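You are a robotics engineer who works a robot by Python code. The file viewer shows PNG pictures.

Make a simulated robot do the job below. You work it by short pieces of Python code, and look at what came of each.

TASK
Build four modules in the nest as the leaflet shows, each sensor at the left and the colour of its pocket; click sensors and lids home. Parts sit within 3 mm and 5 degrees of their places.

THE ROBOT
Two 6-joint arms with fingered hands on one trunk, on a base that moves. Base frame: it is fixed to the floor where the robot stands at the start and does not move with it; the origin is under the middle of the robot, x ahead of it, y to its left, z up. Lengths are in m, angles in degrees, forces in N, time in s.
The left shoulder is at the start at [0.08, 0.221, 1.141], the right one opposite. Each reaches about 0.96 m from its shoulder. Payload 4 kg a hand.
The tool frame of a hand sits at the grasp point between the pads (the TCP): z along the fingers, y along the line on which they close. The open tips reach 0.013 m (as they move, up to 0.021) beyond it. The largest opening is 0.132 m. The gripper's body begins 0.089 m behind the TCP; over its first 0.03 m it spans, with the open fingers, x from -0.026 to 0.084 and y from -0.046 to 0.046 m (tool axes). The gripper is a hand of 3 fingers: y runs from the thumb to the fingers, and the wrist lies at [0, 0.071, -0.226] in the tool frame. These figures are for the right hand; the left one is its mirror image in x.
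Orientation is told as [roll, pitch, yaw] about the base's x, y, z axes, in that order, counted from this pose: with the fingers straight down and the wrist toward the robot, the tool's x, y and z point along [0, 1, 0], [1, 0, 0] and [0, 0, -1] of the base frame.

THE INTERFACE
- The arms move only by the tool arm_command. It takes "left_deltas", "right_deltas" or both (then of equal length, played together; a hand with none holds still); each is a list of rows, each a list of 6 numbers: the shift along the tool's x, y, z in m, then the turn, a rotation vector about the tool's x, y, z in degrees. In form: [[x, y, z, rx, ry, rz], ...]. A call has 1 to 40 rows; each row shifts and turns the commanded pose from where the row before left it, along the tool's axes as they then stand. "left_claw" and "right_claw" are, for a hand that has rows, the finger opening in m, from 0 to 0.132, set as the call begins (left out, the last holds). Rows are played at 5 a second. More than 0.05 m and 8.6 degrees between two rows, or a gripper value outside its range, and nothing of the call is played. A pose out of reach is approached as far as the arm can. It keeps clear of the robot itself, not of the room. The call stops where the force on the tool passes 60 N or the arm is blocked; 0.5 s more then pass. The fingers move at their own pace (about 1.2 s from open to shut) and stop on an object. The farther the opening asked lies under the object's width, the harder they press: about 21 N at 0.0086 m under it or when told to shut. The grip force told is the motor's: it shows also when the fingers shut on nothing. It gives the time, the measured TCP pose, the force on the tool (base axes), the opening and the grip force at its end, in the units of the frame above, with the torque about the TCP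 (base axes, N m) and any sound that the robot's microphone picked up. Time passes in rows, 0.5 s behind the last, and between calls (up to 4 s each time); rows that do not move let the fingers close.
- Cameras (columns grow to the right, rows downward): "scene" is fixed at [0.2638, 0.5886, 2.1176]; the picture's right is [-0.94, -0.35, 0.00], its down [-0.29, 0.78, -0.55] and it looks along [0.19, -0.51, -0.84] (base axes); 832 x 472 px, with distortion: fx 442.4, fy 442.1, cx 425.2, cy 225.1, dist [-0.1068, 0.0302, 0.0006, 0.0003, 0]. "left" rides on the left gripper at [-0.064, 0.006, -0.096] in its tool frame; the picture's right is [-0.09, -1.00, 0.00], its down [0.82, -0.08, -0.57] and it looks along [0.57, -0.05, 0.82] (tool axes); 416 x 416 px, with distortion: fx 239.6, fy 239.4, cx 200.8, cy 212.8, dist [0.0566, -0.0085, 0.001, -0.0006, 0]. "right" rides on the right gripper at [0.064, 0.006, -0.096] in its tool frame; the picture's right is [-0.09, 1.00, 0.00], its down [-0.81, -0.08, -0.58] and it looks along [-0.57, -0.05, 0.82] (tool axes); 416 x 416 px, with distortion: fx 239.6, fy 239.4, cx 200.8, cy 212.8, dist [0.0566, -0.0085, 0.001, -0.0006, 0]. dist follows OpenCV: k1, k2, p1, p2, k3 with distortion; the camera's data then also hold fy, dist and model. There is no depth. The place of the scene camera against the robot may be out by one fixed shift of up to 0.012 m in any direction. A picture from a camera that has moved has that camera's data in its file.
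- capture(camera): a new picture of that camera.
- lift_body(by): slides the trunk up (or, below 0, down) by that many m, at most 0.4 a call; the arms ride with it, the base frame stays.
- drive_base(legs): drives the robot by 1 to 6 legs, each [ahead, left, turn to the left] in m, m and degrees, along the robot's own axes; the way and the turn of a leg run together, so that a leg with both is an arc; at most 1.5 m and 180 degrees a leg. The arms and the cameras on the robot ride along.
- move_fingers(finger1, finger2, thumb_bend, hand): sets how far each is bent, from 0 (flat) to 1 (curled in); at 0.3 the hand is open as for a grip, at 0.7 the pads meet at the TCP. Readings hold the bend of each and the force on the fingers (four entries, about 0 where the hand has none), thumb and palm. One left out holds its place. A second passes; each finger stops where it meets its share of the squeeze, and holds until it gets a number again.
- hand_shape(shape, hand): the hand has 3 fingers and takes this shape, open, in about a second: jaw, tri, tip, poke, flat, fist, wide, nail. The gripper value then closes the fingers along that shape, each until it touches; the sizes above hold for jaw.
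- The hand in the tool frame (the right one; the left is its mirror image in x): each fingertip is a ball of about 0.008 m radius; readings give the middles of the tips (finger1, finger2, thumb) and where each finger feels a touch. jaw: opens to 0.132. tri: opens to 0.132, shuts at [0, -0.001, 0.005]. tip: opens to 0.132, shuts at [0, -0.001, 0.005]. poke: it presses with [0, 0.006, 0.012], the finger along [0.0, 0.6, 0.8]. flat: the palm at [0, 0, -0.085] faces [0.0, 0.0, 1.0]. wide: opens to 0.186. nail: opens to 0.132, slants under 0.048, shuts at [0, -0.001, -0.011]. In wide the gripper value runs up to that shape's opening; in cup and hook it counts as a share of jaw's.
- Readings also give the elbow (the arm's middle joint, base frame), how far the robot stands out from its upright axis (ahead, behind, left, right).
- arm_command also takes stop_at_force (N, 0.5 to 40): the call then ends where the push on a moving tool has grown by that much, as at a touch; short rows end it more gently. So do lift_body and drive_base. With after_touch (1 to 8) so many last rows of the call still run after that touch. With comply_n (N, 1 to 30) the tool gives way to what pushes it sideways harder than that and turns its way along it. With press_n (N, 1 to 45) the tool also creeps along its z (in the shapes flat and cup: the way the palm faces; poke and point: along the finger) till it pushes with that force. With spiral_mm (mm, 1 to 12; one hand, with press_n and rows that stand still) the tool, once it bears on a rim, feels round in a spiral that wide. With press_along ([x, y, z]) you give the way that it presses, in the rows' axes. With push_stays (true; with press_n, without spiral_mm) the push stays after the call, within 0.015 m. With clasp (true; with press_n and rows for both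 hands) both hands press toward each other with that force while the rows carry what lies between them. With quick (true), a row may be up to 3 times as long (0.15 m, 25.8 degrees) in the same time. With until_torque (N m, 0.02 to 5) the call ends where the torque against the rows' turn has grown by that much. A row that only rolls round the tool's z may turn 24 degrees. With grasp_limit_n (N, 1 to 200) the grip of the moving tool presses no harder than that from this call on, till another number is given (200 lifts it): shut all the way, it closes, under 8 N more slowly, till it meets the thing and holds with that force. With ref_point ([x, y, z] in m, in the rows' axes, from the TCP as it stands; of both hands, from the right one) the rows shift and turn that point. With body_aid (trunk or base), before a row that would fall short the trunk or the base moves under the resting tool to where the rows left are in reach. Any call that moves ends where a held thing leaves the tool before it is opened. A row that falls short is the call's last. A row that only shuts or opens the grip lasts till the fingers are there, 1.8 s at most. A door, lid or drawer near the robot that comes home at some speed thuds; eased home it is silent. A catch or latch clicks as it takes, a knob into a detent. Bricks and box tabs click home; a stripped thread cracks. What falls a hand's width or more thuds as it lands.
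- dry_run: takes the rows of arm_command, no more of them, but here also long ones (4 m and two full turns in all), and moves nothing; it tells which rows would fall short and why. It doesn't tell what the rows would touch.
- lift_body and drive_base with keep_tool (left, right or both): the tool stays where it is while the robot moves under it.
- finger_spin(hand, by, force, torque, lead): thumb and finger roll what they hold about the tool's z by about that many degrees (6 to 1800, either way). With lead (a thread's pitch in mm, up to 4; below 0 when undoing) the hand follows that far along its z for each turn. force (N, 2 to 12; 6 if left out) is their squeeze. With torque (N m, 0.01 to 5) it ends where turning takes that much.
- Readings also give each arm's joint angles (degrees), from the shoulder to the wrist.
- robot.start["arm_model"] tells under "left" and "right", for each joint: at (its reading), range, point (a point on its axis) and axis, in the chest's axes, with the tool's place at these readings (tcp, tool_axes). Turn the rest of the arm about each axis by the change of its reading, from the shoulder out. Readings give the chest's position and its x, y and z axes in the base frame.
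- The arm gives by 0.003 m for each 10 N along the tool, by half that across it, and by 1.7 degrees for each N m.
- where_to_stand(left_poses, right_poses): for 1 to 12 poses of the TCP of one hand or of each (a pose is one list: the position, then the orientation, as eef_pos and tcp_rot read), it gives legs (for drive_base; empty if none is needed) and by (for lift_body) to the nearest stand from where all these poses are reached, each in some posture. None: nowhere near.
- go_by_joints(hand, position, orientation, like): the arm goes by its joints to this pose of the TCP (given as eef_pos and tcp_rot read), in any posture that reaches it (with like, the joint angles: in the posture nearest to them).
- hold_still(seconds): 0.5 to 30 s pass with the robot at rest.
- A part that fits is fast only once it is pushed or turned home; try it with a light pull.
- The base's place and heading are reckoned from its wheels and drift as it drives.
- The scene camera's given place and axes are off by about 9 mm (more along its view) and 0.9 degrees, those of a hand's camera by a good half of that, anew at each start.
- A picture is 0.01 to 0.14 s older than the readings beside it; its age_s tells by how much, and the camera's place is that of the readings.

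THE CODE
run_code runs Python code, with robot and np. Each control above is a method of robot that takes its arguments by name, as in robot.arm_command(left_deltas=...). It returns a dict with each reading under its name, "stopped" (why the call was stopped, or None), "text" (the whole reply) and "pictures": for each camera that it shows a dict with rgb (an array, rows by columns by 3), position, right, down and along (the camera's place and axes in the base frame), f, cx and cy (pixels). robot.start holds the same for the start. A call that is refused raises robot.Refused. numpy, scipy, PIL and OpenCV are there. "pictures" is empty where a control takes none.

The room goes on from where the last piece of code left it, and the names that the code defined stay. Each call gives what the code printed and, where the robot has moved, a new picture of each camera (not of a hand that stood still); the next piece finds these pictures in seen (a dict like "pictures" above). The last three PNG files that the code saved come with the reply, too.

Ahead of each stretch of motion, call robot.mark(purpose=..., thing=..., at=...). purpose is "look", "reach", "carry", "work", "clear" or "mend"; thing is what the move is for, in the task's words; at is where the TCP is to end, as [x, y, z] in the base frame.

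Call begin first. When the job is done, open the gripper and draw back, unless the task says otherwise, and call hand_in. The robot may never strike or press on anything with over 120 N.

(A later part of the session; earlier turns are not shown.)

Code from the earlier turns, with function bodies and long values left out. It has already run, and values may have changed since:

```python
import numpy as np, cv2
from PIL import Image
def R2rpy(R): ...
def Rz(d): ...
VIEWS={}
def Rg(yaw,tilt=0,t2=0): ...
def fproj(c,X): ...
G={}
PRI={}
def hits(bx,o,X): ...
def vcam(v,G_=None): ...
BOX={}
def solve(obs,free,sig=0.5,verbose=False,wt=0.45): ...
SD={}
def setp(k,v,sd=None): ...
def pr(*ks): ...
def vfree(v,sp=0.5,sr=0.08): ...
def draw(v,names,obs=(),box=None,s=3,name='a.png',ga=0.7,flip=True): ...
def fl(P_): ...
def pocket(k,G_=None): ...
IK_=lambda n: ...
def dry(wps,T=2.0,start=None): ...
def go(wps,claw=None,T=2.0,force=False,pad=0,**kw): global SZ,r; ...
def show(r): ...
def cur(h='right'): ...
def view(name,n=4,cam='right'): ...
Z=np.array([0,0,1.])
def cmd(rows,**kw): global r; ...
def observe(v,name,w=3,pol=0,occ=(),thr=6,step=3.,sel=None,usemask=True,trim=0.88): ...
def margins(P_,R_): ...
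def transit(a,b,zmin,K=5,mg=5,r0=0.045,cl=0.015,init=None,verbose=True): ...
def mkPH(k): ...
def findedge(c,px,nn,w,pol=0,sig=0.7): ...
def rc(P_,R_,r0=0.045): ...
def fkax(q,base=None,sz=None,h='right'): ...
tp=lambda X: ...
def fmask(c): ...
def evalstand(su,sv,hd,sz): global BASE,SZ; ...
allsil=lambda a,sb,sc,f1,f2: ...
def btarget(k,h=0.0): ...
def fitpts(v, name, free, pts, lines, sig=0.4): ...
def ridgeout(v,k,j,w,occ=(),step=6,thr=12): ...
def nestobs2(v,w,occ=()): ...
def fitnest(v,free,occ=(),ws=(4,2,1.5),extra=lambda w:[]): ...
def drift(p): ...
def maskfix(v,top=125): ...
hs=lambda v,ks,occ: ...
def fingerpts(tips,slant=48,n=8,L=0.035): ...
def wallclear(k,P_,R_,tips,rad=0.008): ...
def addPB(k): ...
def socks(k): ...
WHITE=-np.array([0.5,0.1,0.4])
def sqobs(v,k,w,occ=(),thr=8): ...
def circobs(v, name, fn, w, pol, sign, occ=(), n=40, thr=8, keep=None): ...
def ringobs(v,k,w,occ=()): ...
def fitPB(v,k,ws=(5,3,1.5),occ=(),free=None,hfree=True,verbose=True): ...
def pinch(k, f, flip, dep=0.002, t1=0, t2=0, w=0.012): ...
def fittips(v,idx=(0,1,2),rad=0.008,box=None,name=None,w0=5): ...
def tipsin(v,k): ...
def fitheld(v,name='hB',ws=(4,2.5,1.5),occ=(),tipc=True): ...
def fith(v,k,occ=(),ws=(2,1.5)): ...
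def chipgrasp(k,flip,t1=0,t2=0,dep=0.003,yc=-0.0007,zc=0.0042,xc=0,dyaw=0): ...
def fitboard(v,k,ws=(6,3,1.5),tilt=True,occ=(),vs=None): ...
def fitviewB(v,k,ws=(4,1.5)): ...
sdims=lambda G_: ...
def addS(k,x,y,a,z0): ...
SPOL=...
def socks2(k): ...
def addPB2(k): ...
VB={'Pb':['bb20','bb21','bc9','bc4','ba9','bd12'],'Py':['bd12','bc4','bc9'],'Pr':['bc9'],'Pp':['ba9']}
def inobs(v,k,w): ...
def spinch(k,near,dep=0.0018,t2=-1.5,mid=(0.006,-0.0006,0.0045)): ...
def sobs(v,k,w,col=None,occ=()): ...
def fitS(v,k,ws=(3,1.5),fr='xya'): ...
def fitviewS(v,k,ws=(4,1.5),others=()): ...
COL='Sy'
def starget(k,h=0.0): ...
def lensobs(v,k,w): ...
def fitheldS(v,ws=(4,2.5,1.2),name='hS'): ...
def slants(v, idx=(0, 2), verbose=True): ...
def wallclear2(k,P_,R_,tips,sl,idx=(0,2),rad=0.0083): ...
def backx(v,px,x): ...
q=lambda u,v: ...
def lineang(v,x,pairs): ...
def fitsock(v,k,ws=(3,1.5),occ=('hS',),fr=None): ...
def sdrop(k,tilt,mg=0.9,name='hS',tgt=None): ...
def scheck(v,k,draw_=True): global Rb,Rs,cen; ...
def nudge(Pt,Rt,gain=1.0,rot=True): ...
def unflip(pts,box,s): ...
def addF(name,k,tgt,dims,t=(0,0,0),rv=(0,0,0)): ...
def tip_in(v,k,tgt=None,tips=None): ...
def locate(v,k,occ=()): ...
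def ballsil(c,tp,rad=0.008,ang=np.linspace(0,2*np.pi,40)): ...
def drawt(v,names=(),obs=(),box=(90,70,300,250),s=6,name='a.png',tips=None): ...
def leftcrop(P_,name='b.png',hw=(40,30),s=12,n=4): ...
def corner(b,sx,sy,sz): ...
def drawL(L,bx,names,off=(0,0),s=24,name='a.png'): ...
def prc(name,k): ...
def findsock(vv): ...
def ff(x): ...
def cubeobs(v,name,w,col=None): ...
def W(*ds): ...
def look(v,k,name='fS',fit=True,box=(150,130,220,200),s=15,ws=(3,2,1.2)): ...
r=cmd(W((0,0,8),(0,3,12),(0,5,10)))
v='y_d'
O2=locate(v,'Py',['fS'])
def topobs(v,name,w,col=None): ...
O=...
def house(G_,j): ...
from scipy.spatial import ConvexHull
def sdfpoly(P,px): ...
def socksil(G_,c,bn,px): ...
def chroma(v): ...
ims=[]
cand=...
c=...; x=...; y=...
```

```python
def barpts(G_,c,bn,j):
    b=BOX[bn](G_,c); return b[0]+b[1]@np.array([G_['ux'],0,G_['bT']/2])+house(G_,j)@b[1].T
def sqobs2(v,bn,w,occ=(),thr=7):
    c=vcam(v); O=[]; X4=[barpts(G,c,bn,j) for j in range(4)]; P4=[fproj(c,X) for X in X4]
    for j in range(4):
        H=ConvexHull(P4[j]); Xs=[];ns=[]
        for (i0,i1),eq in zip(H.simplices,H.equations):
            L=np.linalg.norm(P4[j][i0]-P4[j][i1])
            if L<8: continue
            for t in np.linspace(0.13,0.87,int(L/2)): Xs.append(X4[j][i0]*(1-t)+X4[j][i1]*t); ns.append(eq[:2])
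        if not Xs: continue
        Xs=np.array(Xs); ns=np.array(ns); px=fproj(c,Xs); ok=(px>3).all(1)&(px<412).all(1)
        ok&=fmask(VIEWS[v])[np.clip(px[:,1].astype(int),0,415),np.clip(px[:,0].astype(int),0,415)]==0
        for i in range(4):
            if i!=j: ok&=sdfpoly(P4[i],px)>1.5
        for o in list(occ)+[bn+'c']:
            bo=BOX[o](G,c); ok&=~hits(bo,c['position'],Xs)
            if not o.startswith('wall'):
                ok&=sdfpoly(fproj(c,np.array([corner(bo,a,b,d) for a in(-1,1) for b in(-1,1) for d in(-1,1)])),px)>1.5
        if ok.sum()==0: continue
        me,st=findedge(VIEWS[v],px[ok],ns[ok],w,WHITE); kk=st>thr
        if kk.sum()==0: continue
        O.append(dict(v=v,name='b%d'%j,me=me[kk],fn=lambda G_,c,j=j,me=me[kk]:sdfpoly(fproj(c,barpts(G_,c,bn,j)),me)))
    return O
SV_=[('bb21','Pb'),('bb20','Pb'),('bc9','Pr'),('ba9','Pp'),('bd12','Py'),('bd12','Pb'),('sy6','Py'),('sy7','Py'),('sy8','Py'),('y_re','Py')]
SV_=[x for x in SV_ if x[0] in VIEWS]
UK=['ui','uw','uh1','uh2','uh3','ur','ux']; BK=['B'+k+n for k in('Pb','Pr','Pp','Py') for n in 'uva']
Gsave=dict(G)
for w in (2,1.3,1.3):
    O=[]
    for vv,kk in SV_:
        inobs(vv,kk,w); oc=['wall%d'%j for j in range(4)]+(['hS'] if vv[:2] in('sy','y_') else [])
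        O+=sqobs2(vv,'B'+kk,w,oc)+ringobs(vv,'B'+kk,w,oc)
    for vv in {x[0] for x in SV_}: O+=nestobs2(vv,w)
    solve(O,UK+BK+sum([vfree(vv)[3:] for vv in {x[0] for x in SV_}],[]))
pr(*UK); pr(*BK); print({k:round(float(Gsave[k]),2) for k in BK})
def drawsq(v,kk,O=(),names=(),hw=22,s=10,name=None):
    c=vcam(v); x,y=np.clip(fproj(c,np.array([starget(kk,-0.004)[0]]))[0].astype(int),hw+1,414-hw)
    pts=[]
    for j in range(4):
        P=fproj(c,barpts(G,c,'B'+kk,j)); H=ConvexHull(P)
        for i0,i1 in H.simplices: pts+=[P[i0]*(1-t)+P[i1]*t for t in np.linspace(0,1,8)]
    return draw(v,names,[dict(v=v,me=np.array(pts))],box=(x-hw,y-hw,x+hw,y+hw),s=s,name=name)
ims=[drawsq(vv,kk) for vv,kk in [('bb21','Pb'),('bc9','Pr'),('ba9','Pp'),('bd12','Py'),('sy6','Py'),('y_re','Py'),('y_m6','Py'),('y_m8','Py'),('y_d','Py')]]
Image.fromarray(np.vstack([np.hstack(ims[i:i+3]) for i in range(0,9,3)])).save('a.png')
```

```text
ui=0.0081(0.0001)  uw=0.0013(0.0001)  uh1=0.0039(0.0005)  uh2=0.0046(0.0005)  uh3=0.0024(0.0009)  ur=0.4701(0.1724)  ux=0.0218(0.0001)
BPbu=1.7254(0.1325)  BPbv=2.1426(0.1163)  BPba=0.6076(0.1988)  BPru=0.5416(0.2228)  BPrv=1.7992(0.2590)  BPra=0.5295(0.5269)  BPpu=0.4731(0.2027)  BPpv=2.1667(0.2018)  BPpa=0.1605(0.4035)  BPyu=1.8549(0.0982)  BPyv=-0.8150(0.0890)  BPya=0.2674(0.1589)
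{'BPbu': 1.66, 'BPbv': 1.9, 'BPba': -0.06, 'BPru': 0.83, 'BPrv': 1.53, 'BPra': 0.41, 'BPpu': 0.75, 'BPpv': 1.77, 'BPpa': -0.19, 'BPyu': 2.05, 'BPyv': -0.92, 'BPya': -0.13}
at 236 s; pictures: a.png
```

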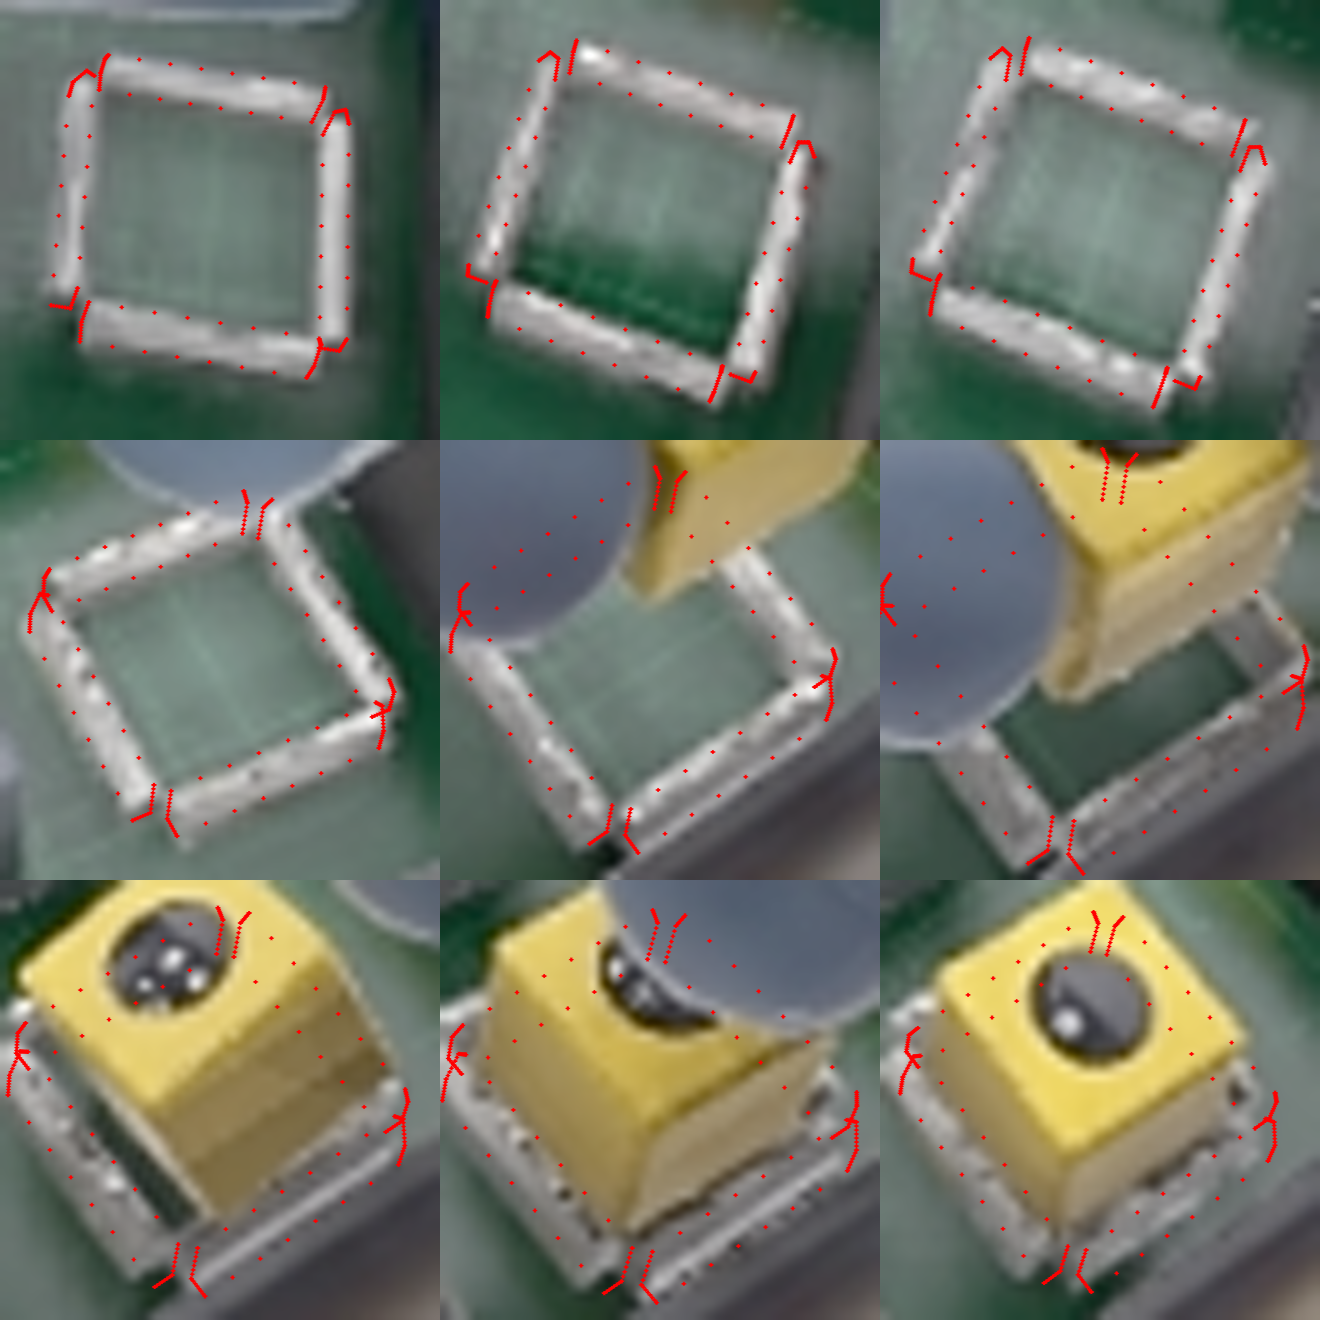

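```python
def starget(k,h=0.0):
    b=BOX['B'+k](G,None); return b[0]+b[1]@np.array([0.0217,0,G['bT']/2+G['ch']/2+h]),b[1]
ANG2=15.6
def npinch(k,near,gap=0.0070,zb=0.0038,t2=0.,ang=None,mid=(0.006,-0.0005)):
    b=BOX[k](G,None); a=np.degrees(np.arctan2(b[1][1,0],b[1][0,0]))-(ANG2 if ang is None else ang); a+=90*np.round((near-a)/90); R_=Rg(a,0,t2)
    return b[0]+Z*b[2][2]-R_@np.array([mid[0],mid[1],zb+gap]),R_
def boxdist(b,X): return np.linalg.norm(np.maximum(np.abs((X-b[0])@b[1])-np.array(b[2]),0),axis=-1)
def idleclear(P_,R_,y=0.074,sl=0):
    pts=np.array([-0.012,y,0.005])+np.linspace(0,0.03,10)[:,None]*np.array([0,np.sin(np.radians(sl)),-np.cos(np.radians(sl))]); X=P_+pts@R_.T
    return {k:round(float(boxdist(BOX['H'+k](G,None),X).min()-0.009)*1e3,1) for k in('Pp','Pb','Py','Pr')}
for k in('Pp','Pb','Py','Pr'):
    cen,Rb=starget(k); R_=Rg(170.2-ANG2); P_=cen+Z*G['ch']/2-R_@np.array([0.006,-0.0005,0.0104])
    print(k,np.round(pocket(k),4),np.round(P_,4),[ (y,min(idleclear(P_,R_,y,sl).values())) for y,sl in[(0.074,-5),(0.062,5),(0.052,12)]],np.round(margins(P_,R_)[0]))
PS,RS=npinch('Sp',127); print(PS,R2rpy(RS),np.round(margins(PS,RS)[0]))
tr_=transit(cur(),(PS+Z*0.045,RS),0.95); d,qs=dry(tr_+[(PS+Z*0.018,RS,0.02)])
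S=robot.capture(camera='scene')['pictures']['scene']; Image.fromarray(cv2.resize(S['rgb'][80:210,355:520],None,fx=7,fy=7,interpolation=cv2.INTER_CUBIC)).save('a.png')
```

```text
Pp [0.763  0.0545 0.8746] [0.7636 0.0379 0.9118] [(0.074, 3.1), (0.062, 14.4), (0.052, 7.4)] [86. 87. 77. 46. 54. 52. 53.]
Pb [ 0.7419 -0.068   0.8746] [ 0.7424 -0.0858  0.9118] [(0.074, 2.6), (0.062, 14.0), (0.052, 8.0)] [98. 76. 61. 49. 51. 38. 85.]
Py [0.6603 0.0721 0.8746] [0.6577 0.0547 0.9118] [(0.074, 31.0), (0.062, 19.7), (0.052, 10.0)] [77. 74. 59. 37. 63. 57. 91.]
Pr [ 0.6392 -0.0503  0.8746] [ 0.6395 -0.0669  0.9118] [(0.074, 28.9), (0.062, 17.6), (0.052, 7.9)] [ 91.  62.  45.  43.  57.  44. 126.]
[ 0.58301041 -0.4120391   0.89283985] [  0.           0.         126.81511752] [ 68.  16.  46.  57.  43.  18. 124.]
[[643, 64, 944, 140, 4, 3], [633, -15, 950, 138, 4, 2], [623, -95, 950, 136, 3, 2], [613, -174, 950, 133, 2, 1], [603, -253, 950, 131, 1, 1], [593, -333, 950, 129, 1, 0], [583, -412, 938, 127, 0, 0]]
rows 15 margins [ 68  12  31  26  46  17 109] max step 7.6 room 0.198 q_end [  39   -6    0  104  -16  -61 -155]
every row is in reach
right fingertips at the last pose, as now bent (base frame): [[0.556, -0.395, 0.905], [0.549, -0.346, 0.905], [0.599, -0.432, 0.907]]
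at 236 s; pictures: scene, a.png
```

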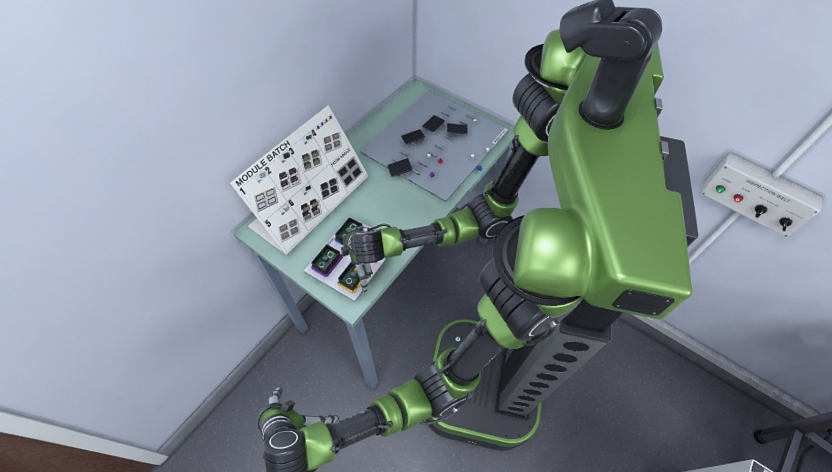

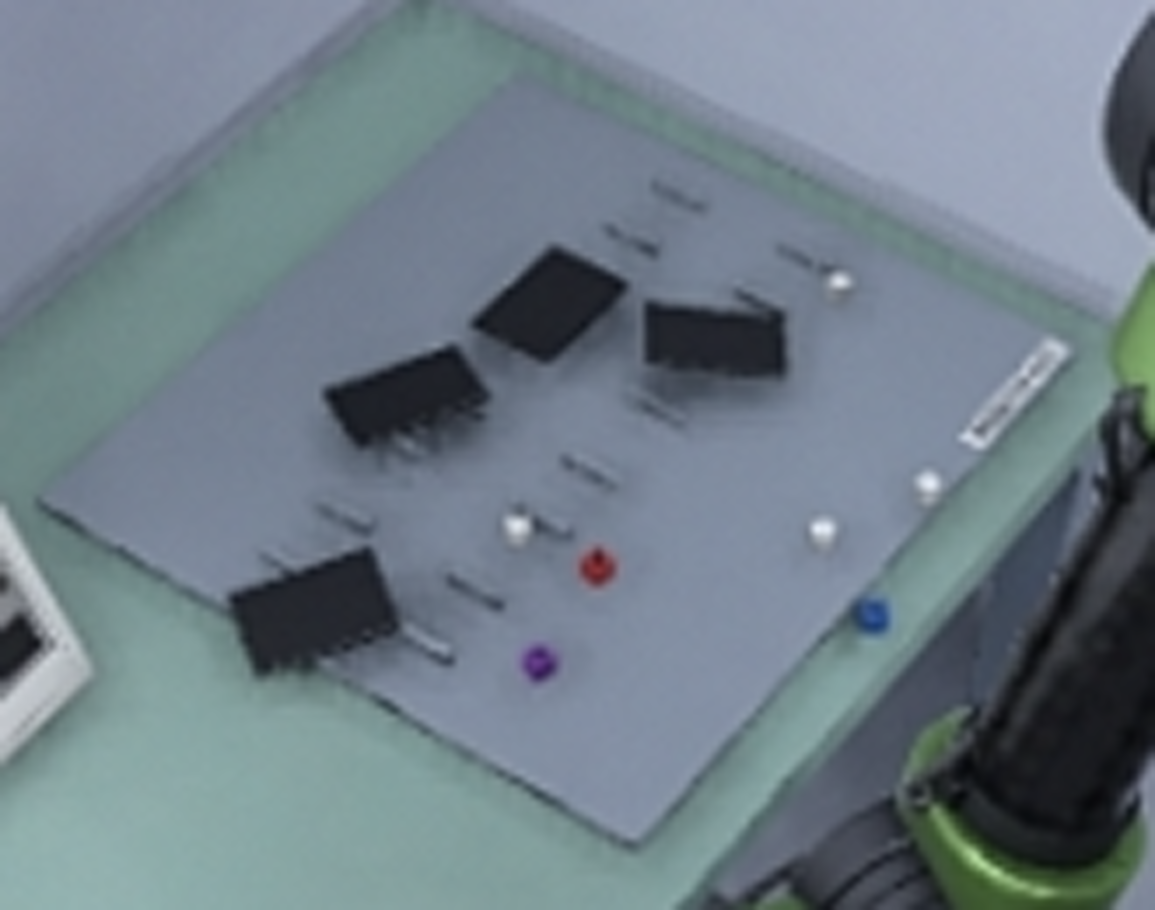

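```python
robot.mark(purpose='reach',thing='purple sensor',at=fl(PS))
r=robot.move_fingers(finger1=0.69,finger2=0.36,thumb_bend=0.69,hand='right')
tr_=transit(cur(),(PS+Z*0.045,RS),0.95,verbose=False); go(tr_+[(PS+Z*0.018,RS,0.02)],grasp_limit_n=5); print(r['right_bend'],r['right_fingertips'])
COL='Sp'; v='sp1'; c=view(v); maskfix(v,90)
drawt(v,['Sp','Sr'],box=(60,40,320,260),s=5);
```

```text
rows 15 margins [ 68  11  31  26  46  17 110] max step 7.6 room 0.198 q_end [  39   -6    0  104  -16  -61 -155]
t 240.3 stopped None | P [0.5875, -0.4126, 0.9085] rpy [-0.3, 0.0, 127.0] F [-0.3, -0.4, -0.3] M [0.02, -0.02, 0.0] open 0.0087 grip 0.0 ff [0.0, 0.0, 0.0, 0.0, 0.0, 0.0]
   err mm/deg [ 4.5 -0.6 -2.3] [ 0.18 -0.24  0.18]
[0.69, 0.36, 0.69] [[0.0113, 0.0103, 0.0048], [-0.0115, 0.0637, 0.0047], [-0.0002, -0.011, 0.0041]]
at 240 s; pictures: scene, right, a.png
```

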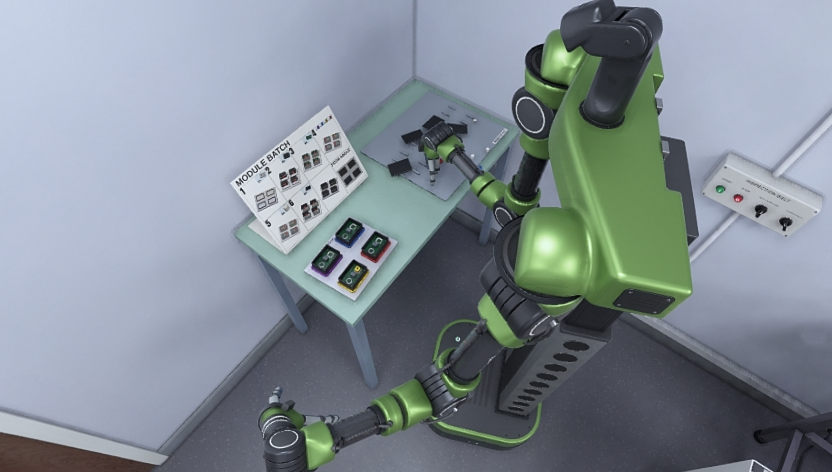

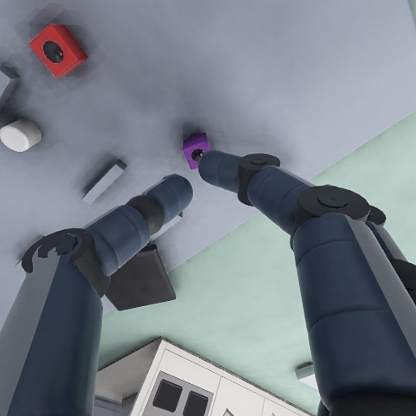

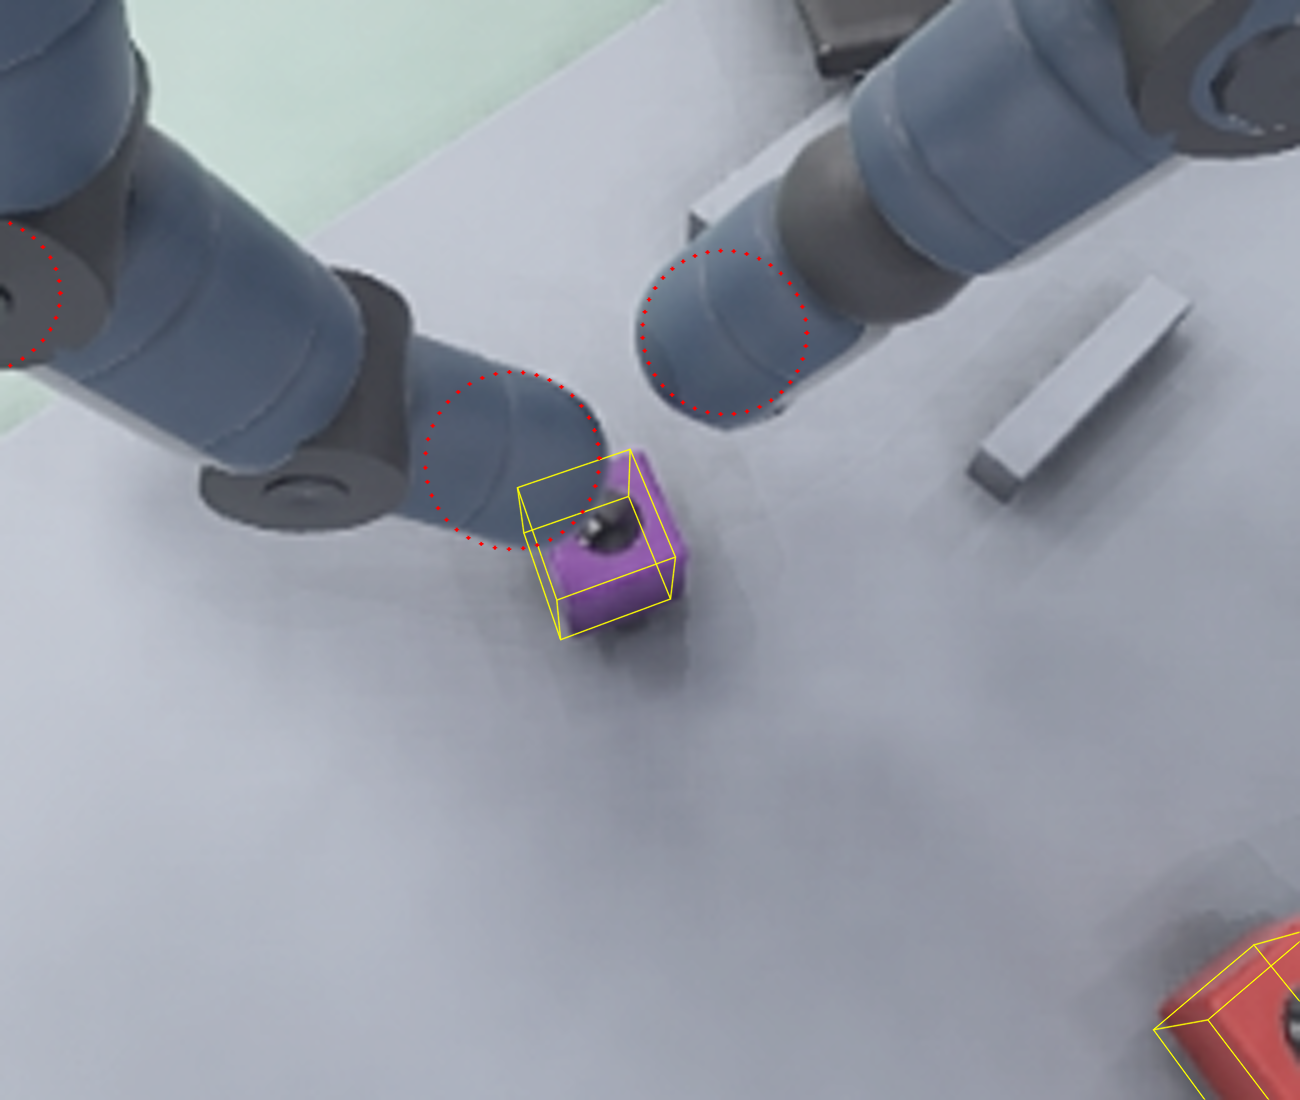

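```python
def sfull(v,k,w): return [observe(v,k,w,SPOL[k],sel=allsil,trim=.75,thr=4,step=1.5),lensobs(v,k,w)]
ks=vfree(v)
for i in (3,4,5): PRI[ks[i]]=(0,1.2)
for w in (5,3): O=sfull(v,'Sp',w)+sfull(v,'Sr',w); solve(O,ks)
for w in (2,1.2):
    O=sum([sfull(vv,k,w) for vv in (v,'sy1','sy2') for k in('Sp','Sr')],[])+[sobs(vv,'Sy',w) for vv in('sy1','sy2')]; solve(O,ks+[k+n for k in('Sp','Sr') for n in 'xya'],verbose=w<2)
pr(*ks[3:]); pr(*[k+n for k in('Sp','Sr') for n in 'xyaz'])
def intool(v,k):
    c=vcam(v); b=BOX[k](G,c); t=c['Rt'].T@(b[0]+b[1][:,2]*b[2][2]-c['Pt']); e=c['Rt'].T@b[1]; a=np.degrees(np.arctan2(e[0,0],e[1,0])); a-=90*np.round((a-15)/90)
    print('top centre in tool',np.round(t*1e3,1),'angle %.1f'%a,'up',np.round(e[:,2],3)); return t
intool(v,'Sp'); draw(v,['Sp','Sr'],O,box=(20,15,240,185),s=6);
```

```text
sp1 Sp:45/0.10 lens:15/0.20 Sr:104/0.14 lens:24/0.07
sy1 Sp:76/0.10 lens:24/0.10 Sy:4/0.96
sy2 Sp:92/0.15 lens:24/0.10 Sy:2/0.79
sp1_d3=-0.4747(0.2314)  sp1_d4=1.3575(0.1662)  sp1_d5=-1.1286(0.5572)
Spx=0.5785(0.0000)  Spy=-0.4160(0.0001)  Spa=-37.3476(0.7259)  Spz=0.8693(0.0003)  Srx=0.5728(0.0002)  Sry=-0.4901(0.0003)  Sra=-27.4445(0.8497)  Srz=0.8688(0.0006)
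top centre in tool [ 9.3  1.3 25.6] angle 15.7 up [-0.006 -0.    -1.   ]
at 240 s; pictures: a.png
```

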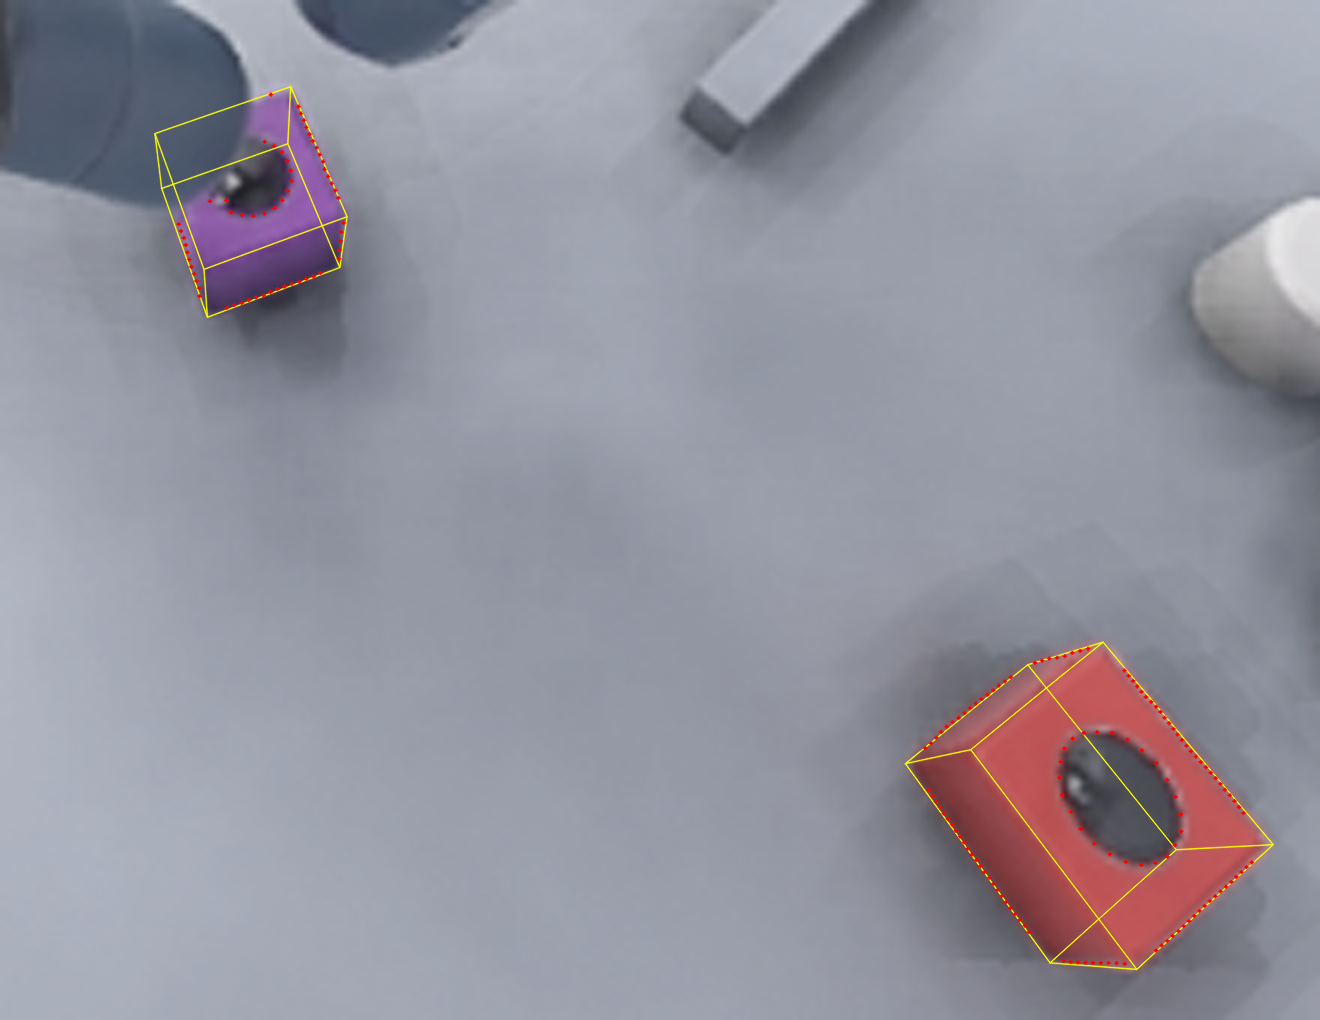

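```python
def T(*ds): return [[float(x)*1e-3 for x in d[:3]]+[float(x) for x in (d[3:] if len(d)>3 else (0,0,0))] for d in ds]
r=cmd(T((2.0,1.0,4),(1.0,0.5,4),(0,0,2.3)))
def viewS(v,k,others=(),sp=1.2):
    c=view(v); maskfix(v,90); ks=vfree(v)
    for i in (3,4,5): PRI[ks[i]]=(0,sp)
    for w in (5,2.5,1.2): O=sum([sfull(v,q_,w) for q_ in (k,)+tuple(others)],[]); solve(O,ks,verbose=w<2)
    print('view',np.round([G[q_] for q_ in ks[3:]],1),np.round([SD[q_] for q_ in ks[3:]],1)); t=intool(v,k); return O,t
O,t=viewS('sp2','Sp',['Sr']); drawt('sp2',['Sp','Sr'],O,box=(130,110,260,220),s=9);
```

```text
t 241.2 stopped None | P [0.586, -0.4127, 0.8984] rpy [-0.3, 0.0, 127.0] F [0.4, 0.1, 0.4] M [0.01, 0.0, 0.01] open 0.0087 grip 0.1 ff [0.0, 0.0, 0.0, 0.0, 0.0, 0.0]
sp2 Sp:34/0.11 lens:10/0.18 Sr:112/0.11 lens:24/0.09
view [-1.5  0.1 -1.5] [0.1 0.1 0.2]
top centre in tool [ 6.8  0.6 15.5] angle 15.7 up [-0.005 -0.    -1.   ]
at 241 s; pictures: scene, right, a.png
```

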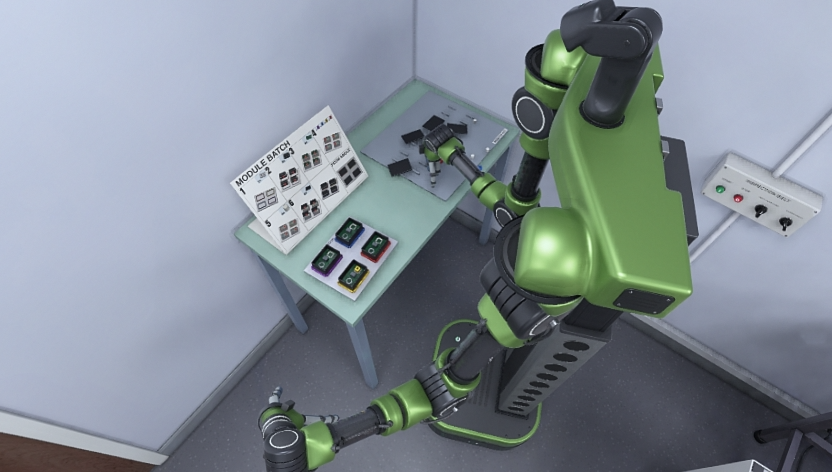

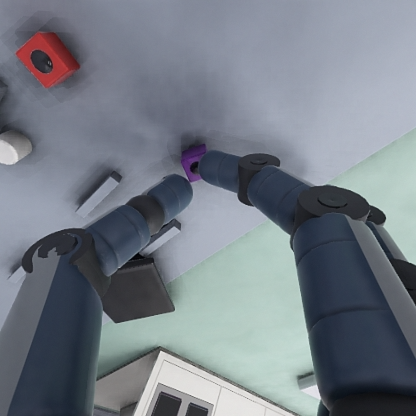

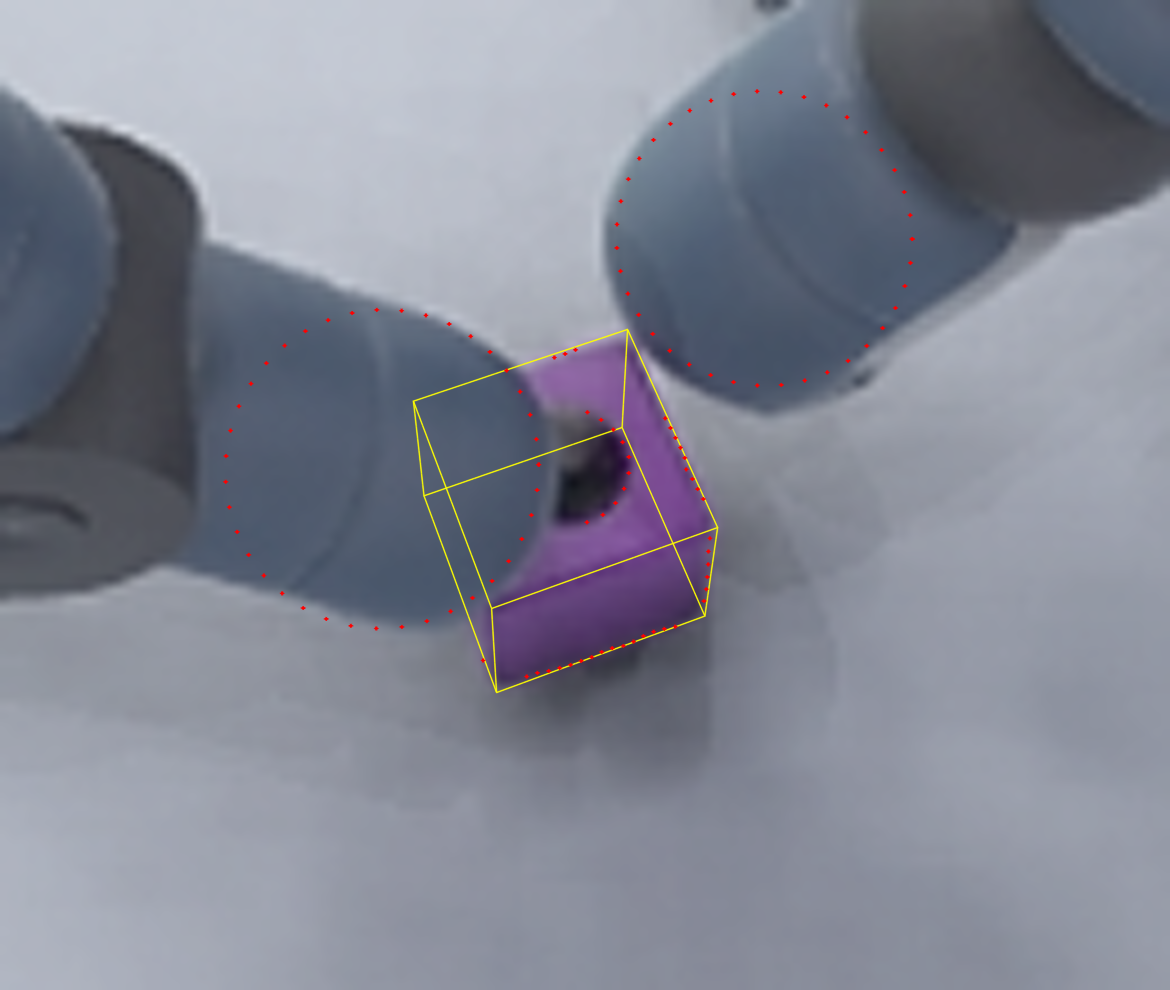

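```python
r=cmd(T((0.6,0.8,1.5),(0,0,2),(0,0,1.4))); print(r['right_fingertips'],r.get('right_touch'))
O,t=viewS('sp3','Sp',['Sr']); drawt('sp3',['Sp','Sr'],O,box=(130,110,260,220),s=9);
def touchin(v,name):
    c=vcam(v); b=BOX[name](G,c)
    if not r.get('right_touch'): return None
    return [None if t is None else np.round(((c['Pt']+c['Rt']@np.array(t)-b[0])@b[1]-[0,0,b[2][2]])*1e3,1).tolist() for t in r['right_touch']]
print(touchin('sp3','Sp'),tipsin('sp3','Sp'))
```

```text
t 242.2 stopped None | P [0.5827, -0.4129, 0.8938] rpy [-0.3, 0.0, 127.0] F [0.3, 0.6, 0.0] M [0.0, 0.0, 0.0] open 0.0087 grip 0.1 ff [0.1, 0.1, 0.1, 0.0, 0.0, 0.0]
[[0.0113, 0.0103, 0.0048], [-0.0115, 0.0637, 0.0047], [-0.0002, -0.011, 0.0041]] None
sp3 Sp:29/0.09 lens:12/0.17 Sr:116/0.13 lens:24/0.07
view [ 0.2  0.3 -1.8] [0.1 0.1 0.2]
top centre in tool [ 5.2 -0.  10.5] angle 15.7 up [-0.005 -0.    -1.   ]
None [[-11.6, -3.1, 5.6], [-56.8, 33.4, 5.9], [12.0, 2.2, 6.4]]
at 242 s; pictures: scene, right, a.png
```

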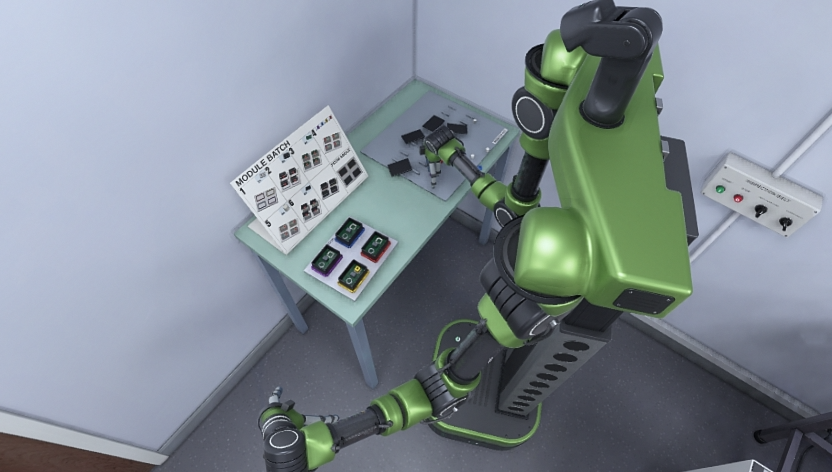

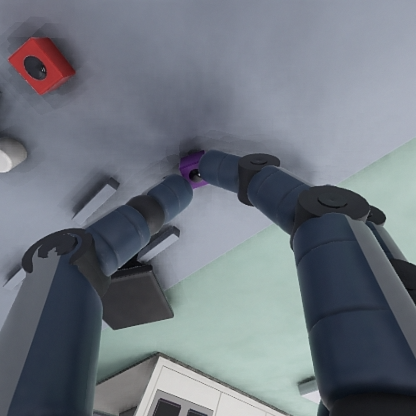

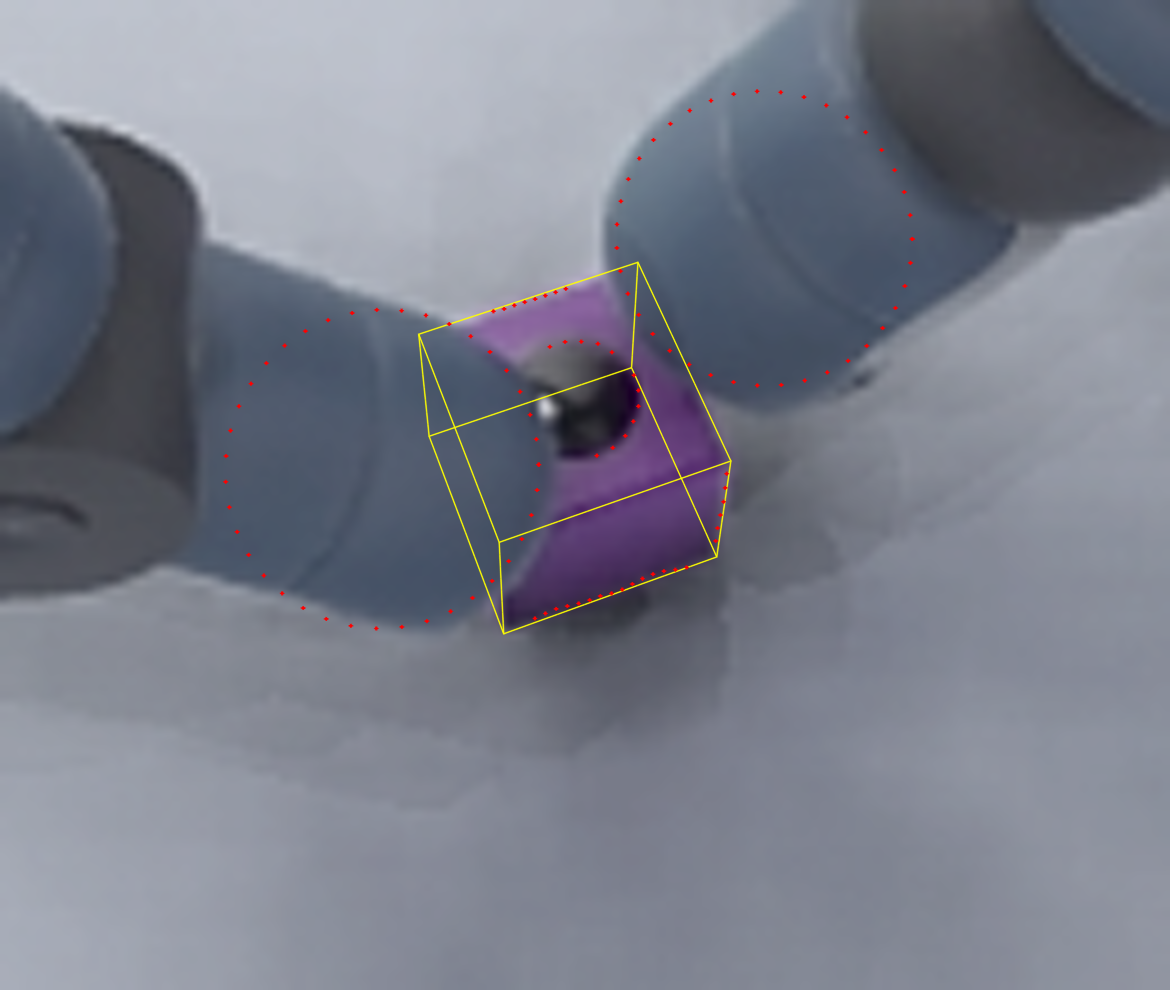

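```python
r=cmd(T((-0.2,0,0.7),(0,0,0.7))); print(r['right_fingertips'],r.get('right_touch'))
O,t=viewS('sp4','Sp',['Sr']); drawt('sp4',['Sp','Sr'],O,box=(130,110,260,220),s=9);
print(touchin('sp4','Sp'),tipsin('sp4','Sp'))
```

```text
t 242.9 stopped None | P [0.5825, -0.4132, 0.8928] rpy [-0.3, 0.0, 127.0] F [1.1, -0.3, 0.6] M [-0.02, 0.02, 0.01] open 0.0086 grip 0.6 ff [0.6, 0.0, 0.0, 0.0, 0.4, 0.0]
[[0.0113, 0.0103, 0.0048], [-0.0115, 0.0637, 0.0047], [-0.0002, -0.011, 0.0041]] [[0.0098, 0.0062, 0.0121], None, [0.0018, -0.005, 0.0123]]
sp4 Sp:30/0.09 lens:12/0.21 Sr:116/0.14 lens:24/0.11
view [-0.2  0.4 -1.1] [0.1 0.1 0.2]
top centre in tool [ 5.1 -0.3  9.6] angle 15.7 up [-0.005 -0.    -1.   ]
[[-7.5, -2.7, -2.5], None, [5.5, 1.9, -2.6]] [[-11.9, -3.1, 4.8], [-57.1, 33.3, 5.0], [11.8, 2.2, 5.6]]
at 243 s; pictures: scene, a.png
```

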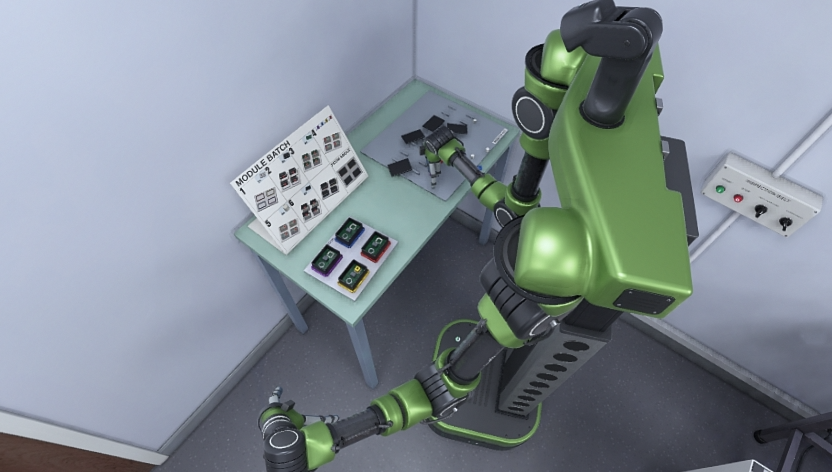

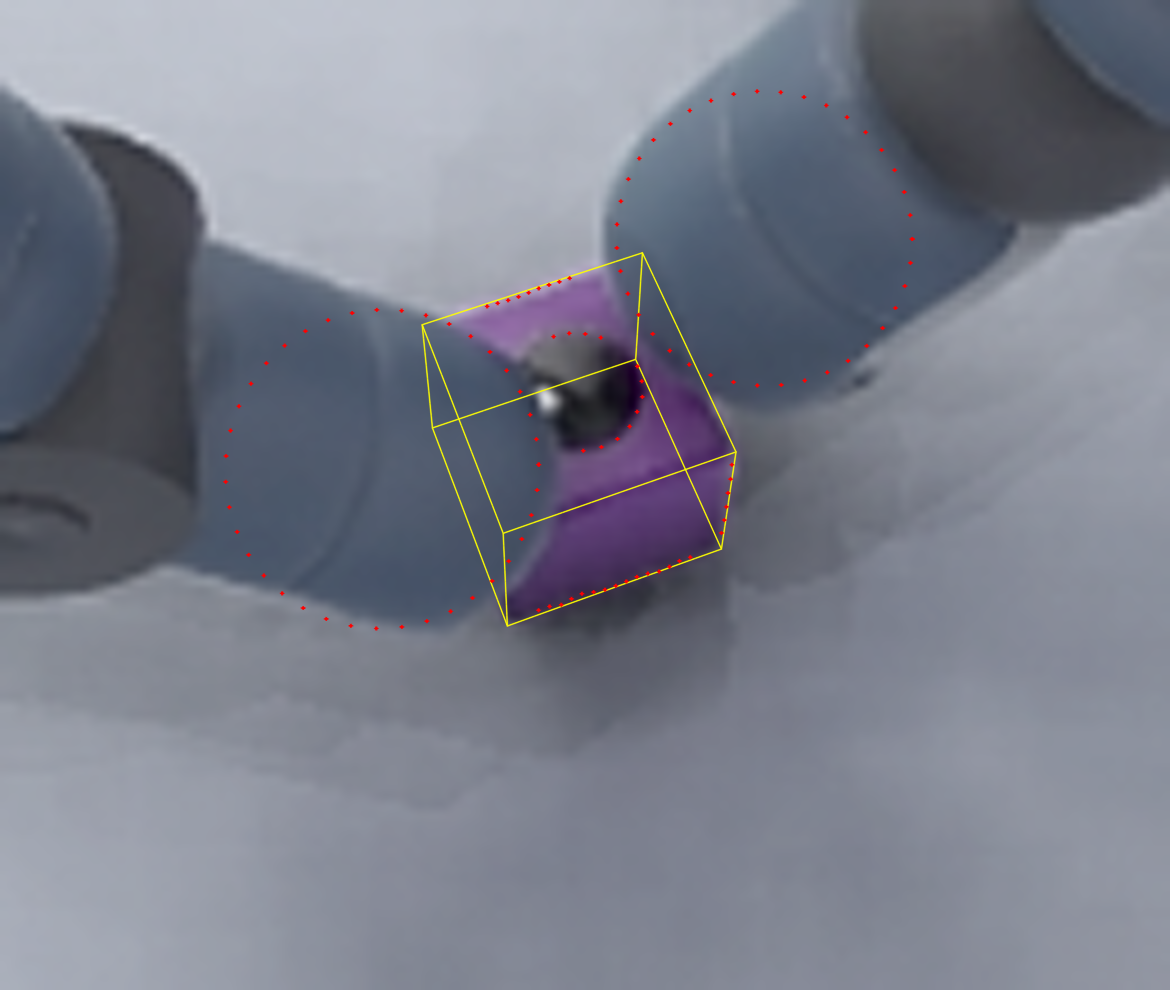

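```python
r=robot.move_fingers(finger1=0.735,thumb_bend=0.735,hand='right'); show(r); print(r['right_bend'],r['right_fingertips'],r.get('right_touch'))
c=view('sp5'); v='sp5'; maskfix(v,90); ks=vfree(v)
for i in (3,4,5): PRI[ks[i]]=(0,1.2); G[ks[i]]=G['sp4_d%d'%i]
solve(sfull(v,'Sr',2),ks[3:]); intool(v,'Sp'); print(touchin(v,'Sp'))
drawt('sp5',['Sp'],box=(130,110,260,220),s=9);
```

```text
t 243.7 stopped None | P [0.5825, -0.4134, 0.8929] rpy [-0.3, 0.0, 127.0] F [0.6, -0.1, 2.0] M [0.01, 0.01, 0.03] open 0.0048 grip 3.2 ff [2.8, 0.0, 0.1, 0.1, 3.7, 0.0]
[0.7, 0.36, 0.72] [[0.0123, 0.009, 0.0051], [-0.0115, 0.0637, 0.0047], [-0.0007, -0.0073, 0.0034]] [[0.0092, 0.0066, 0.0116], None, [0.0053, -0.0069, 0.0127]]
top centre in tool [5.  0.  9.4] angle 15.7 up [-0.005 -0.    -1.   ]
[[-7.4, -2.3, -2.2], None, [6.6, -2.2, -3.3]]
at 244 s; pictures: scene, right, a.png
```

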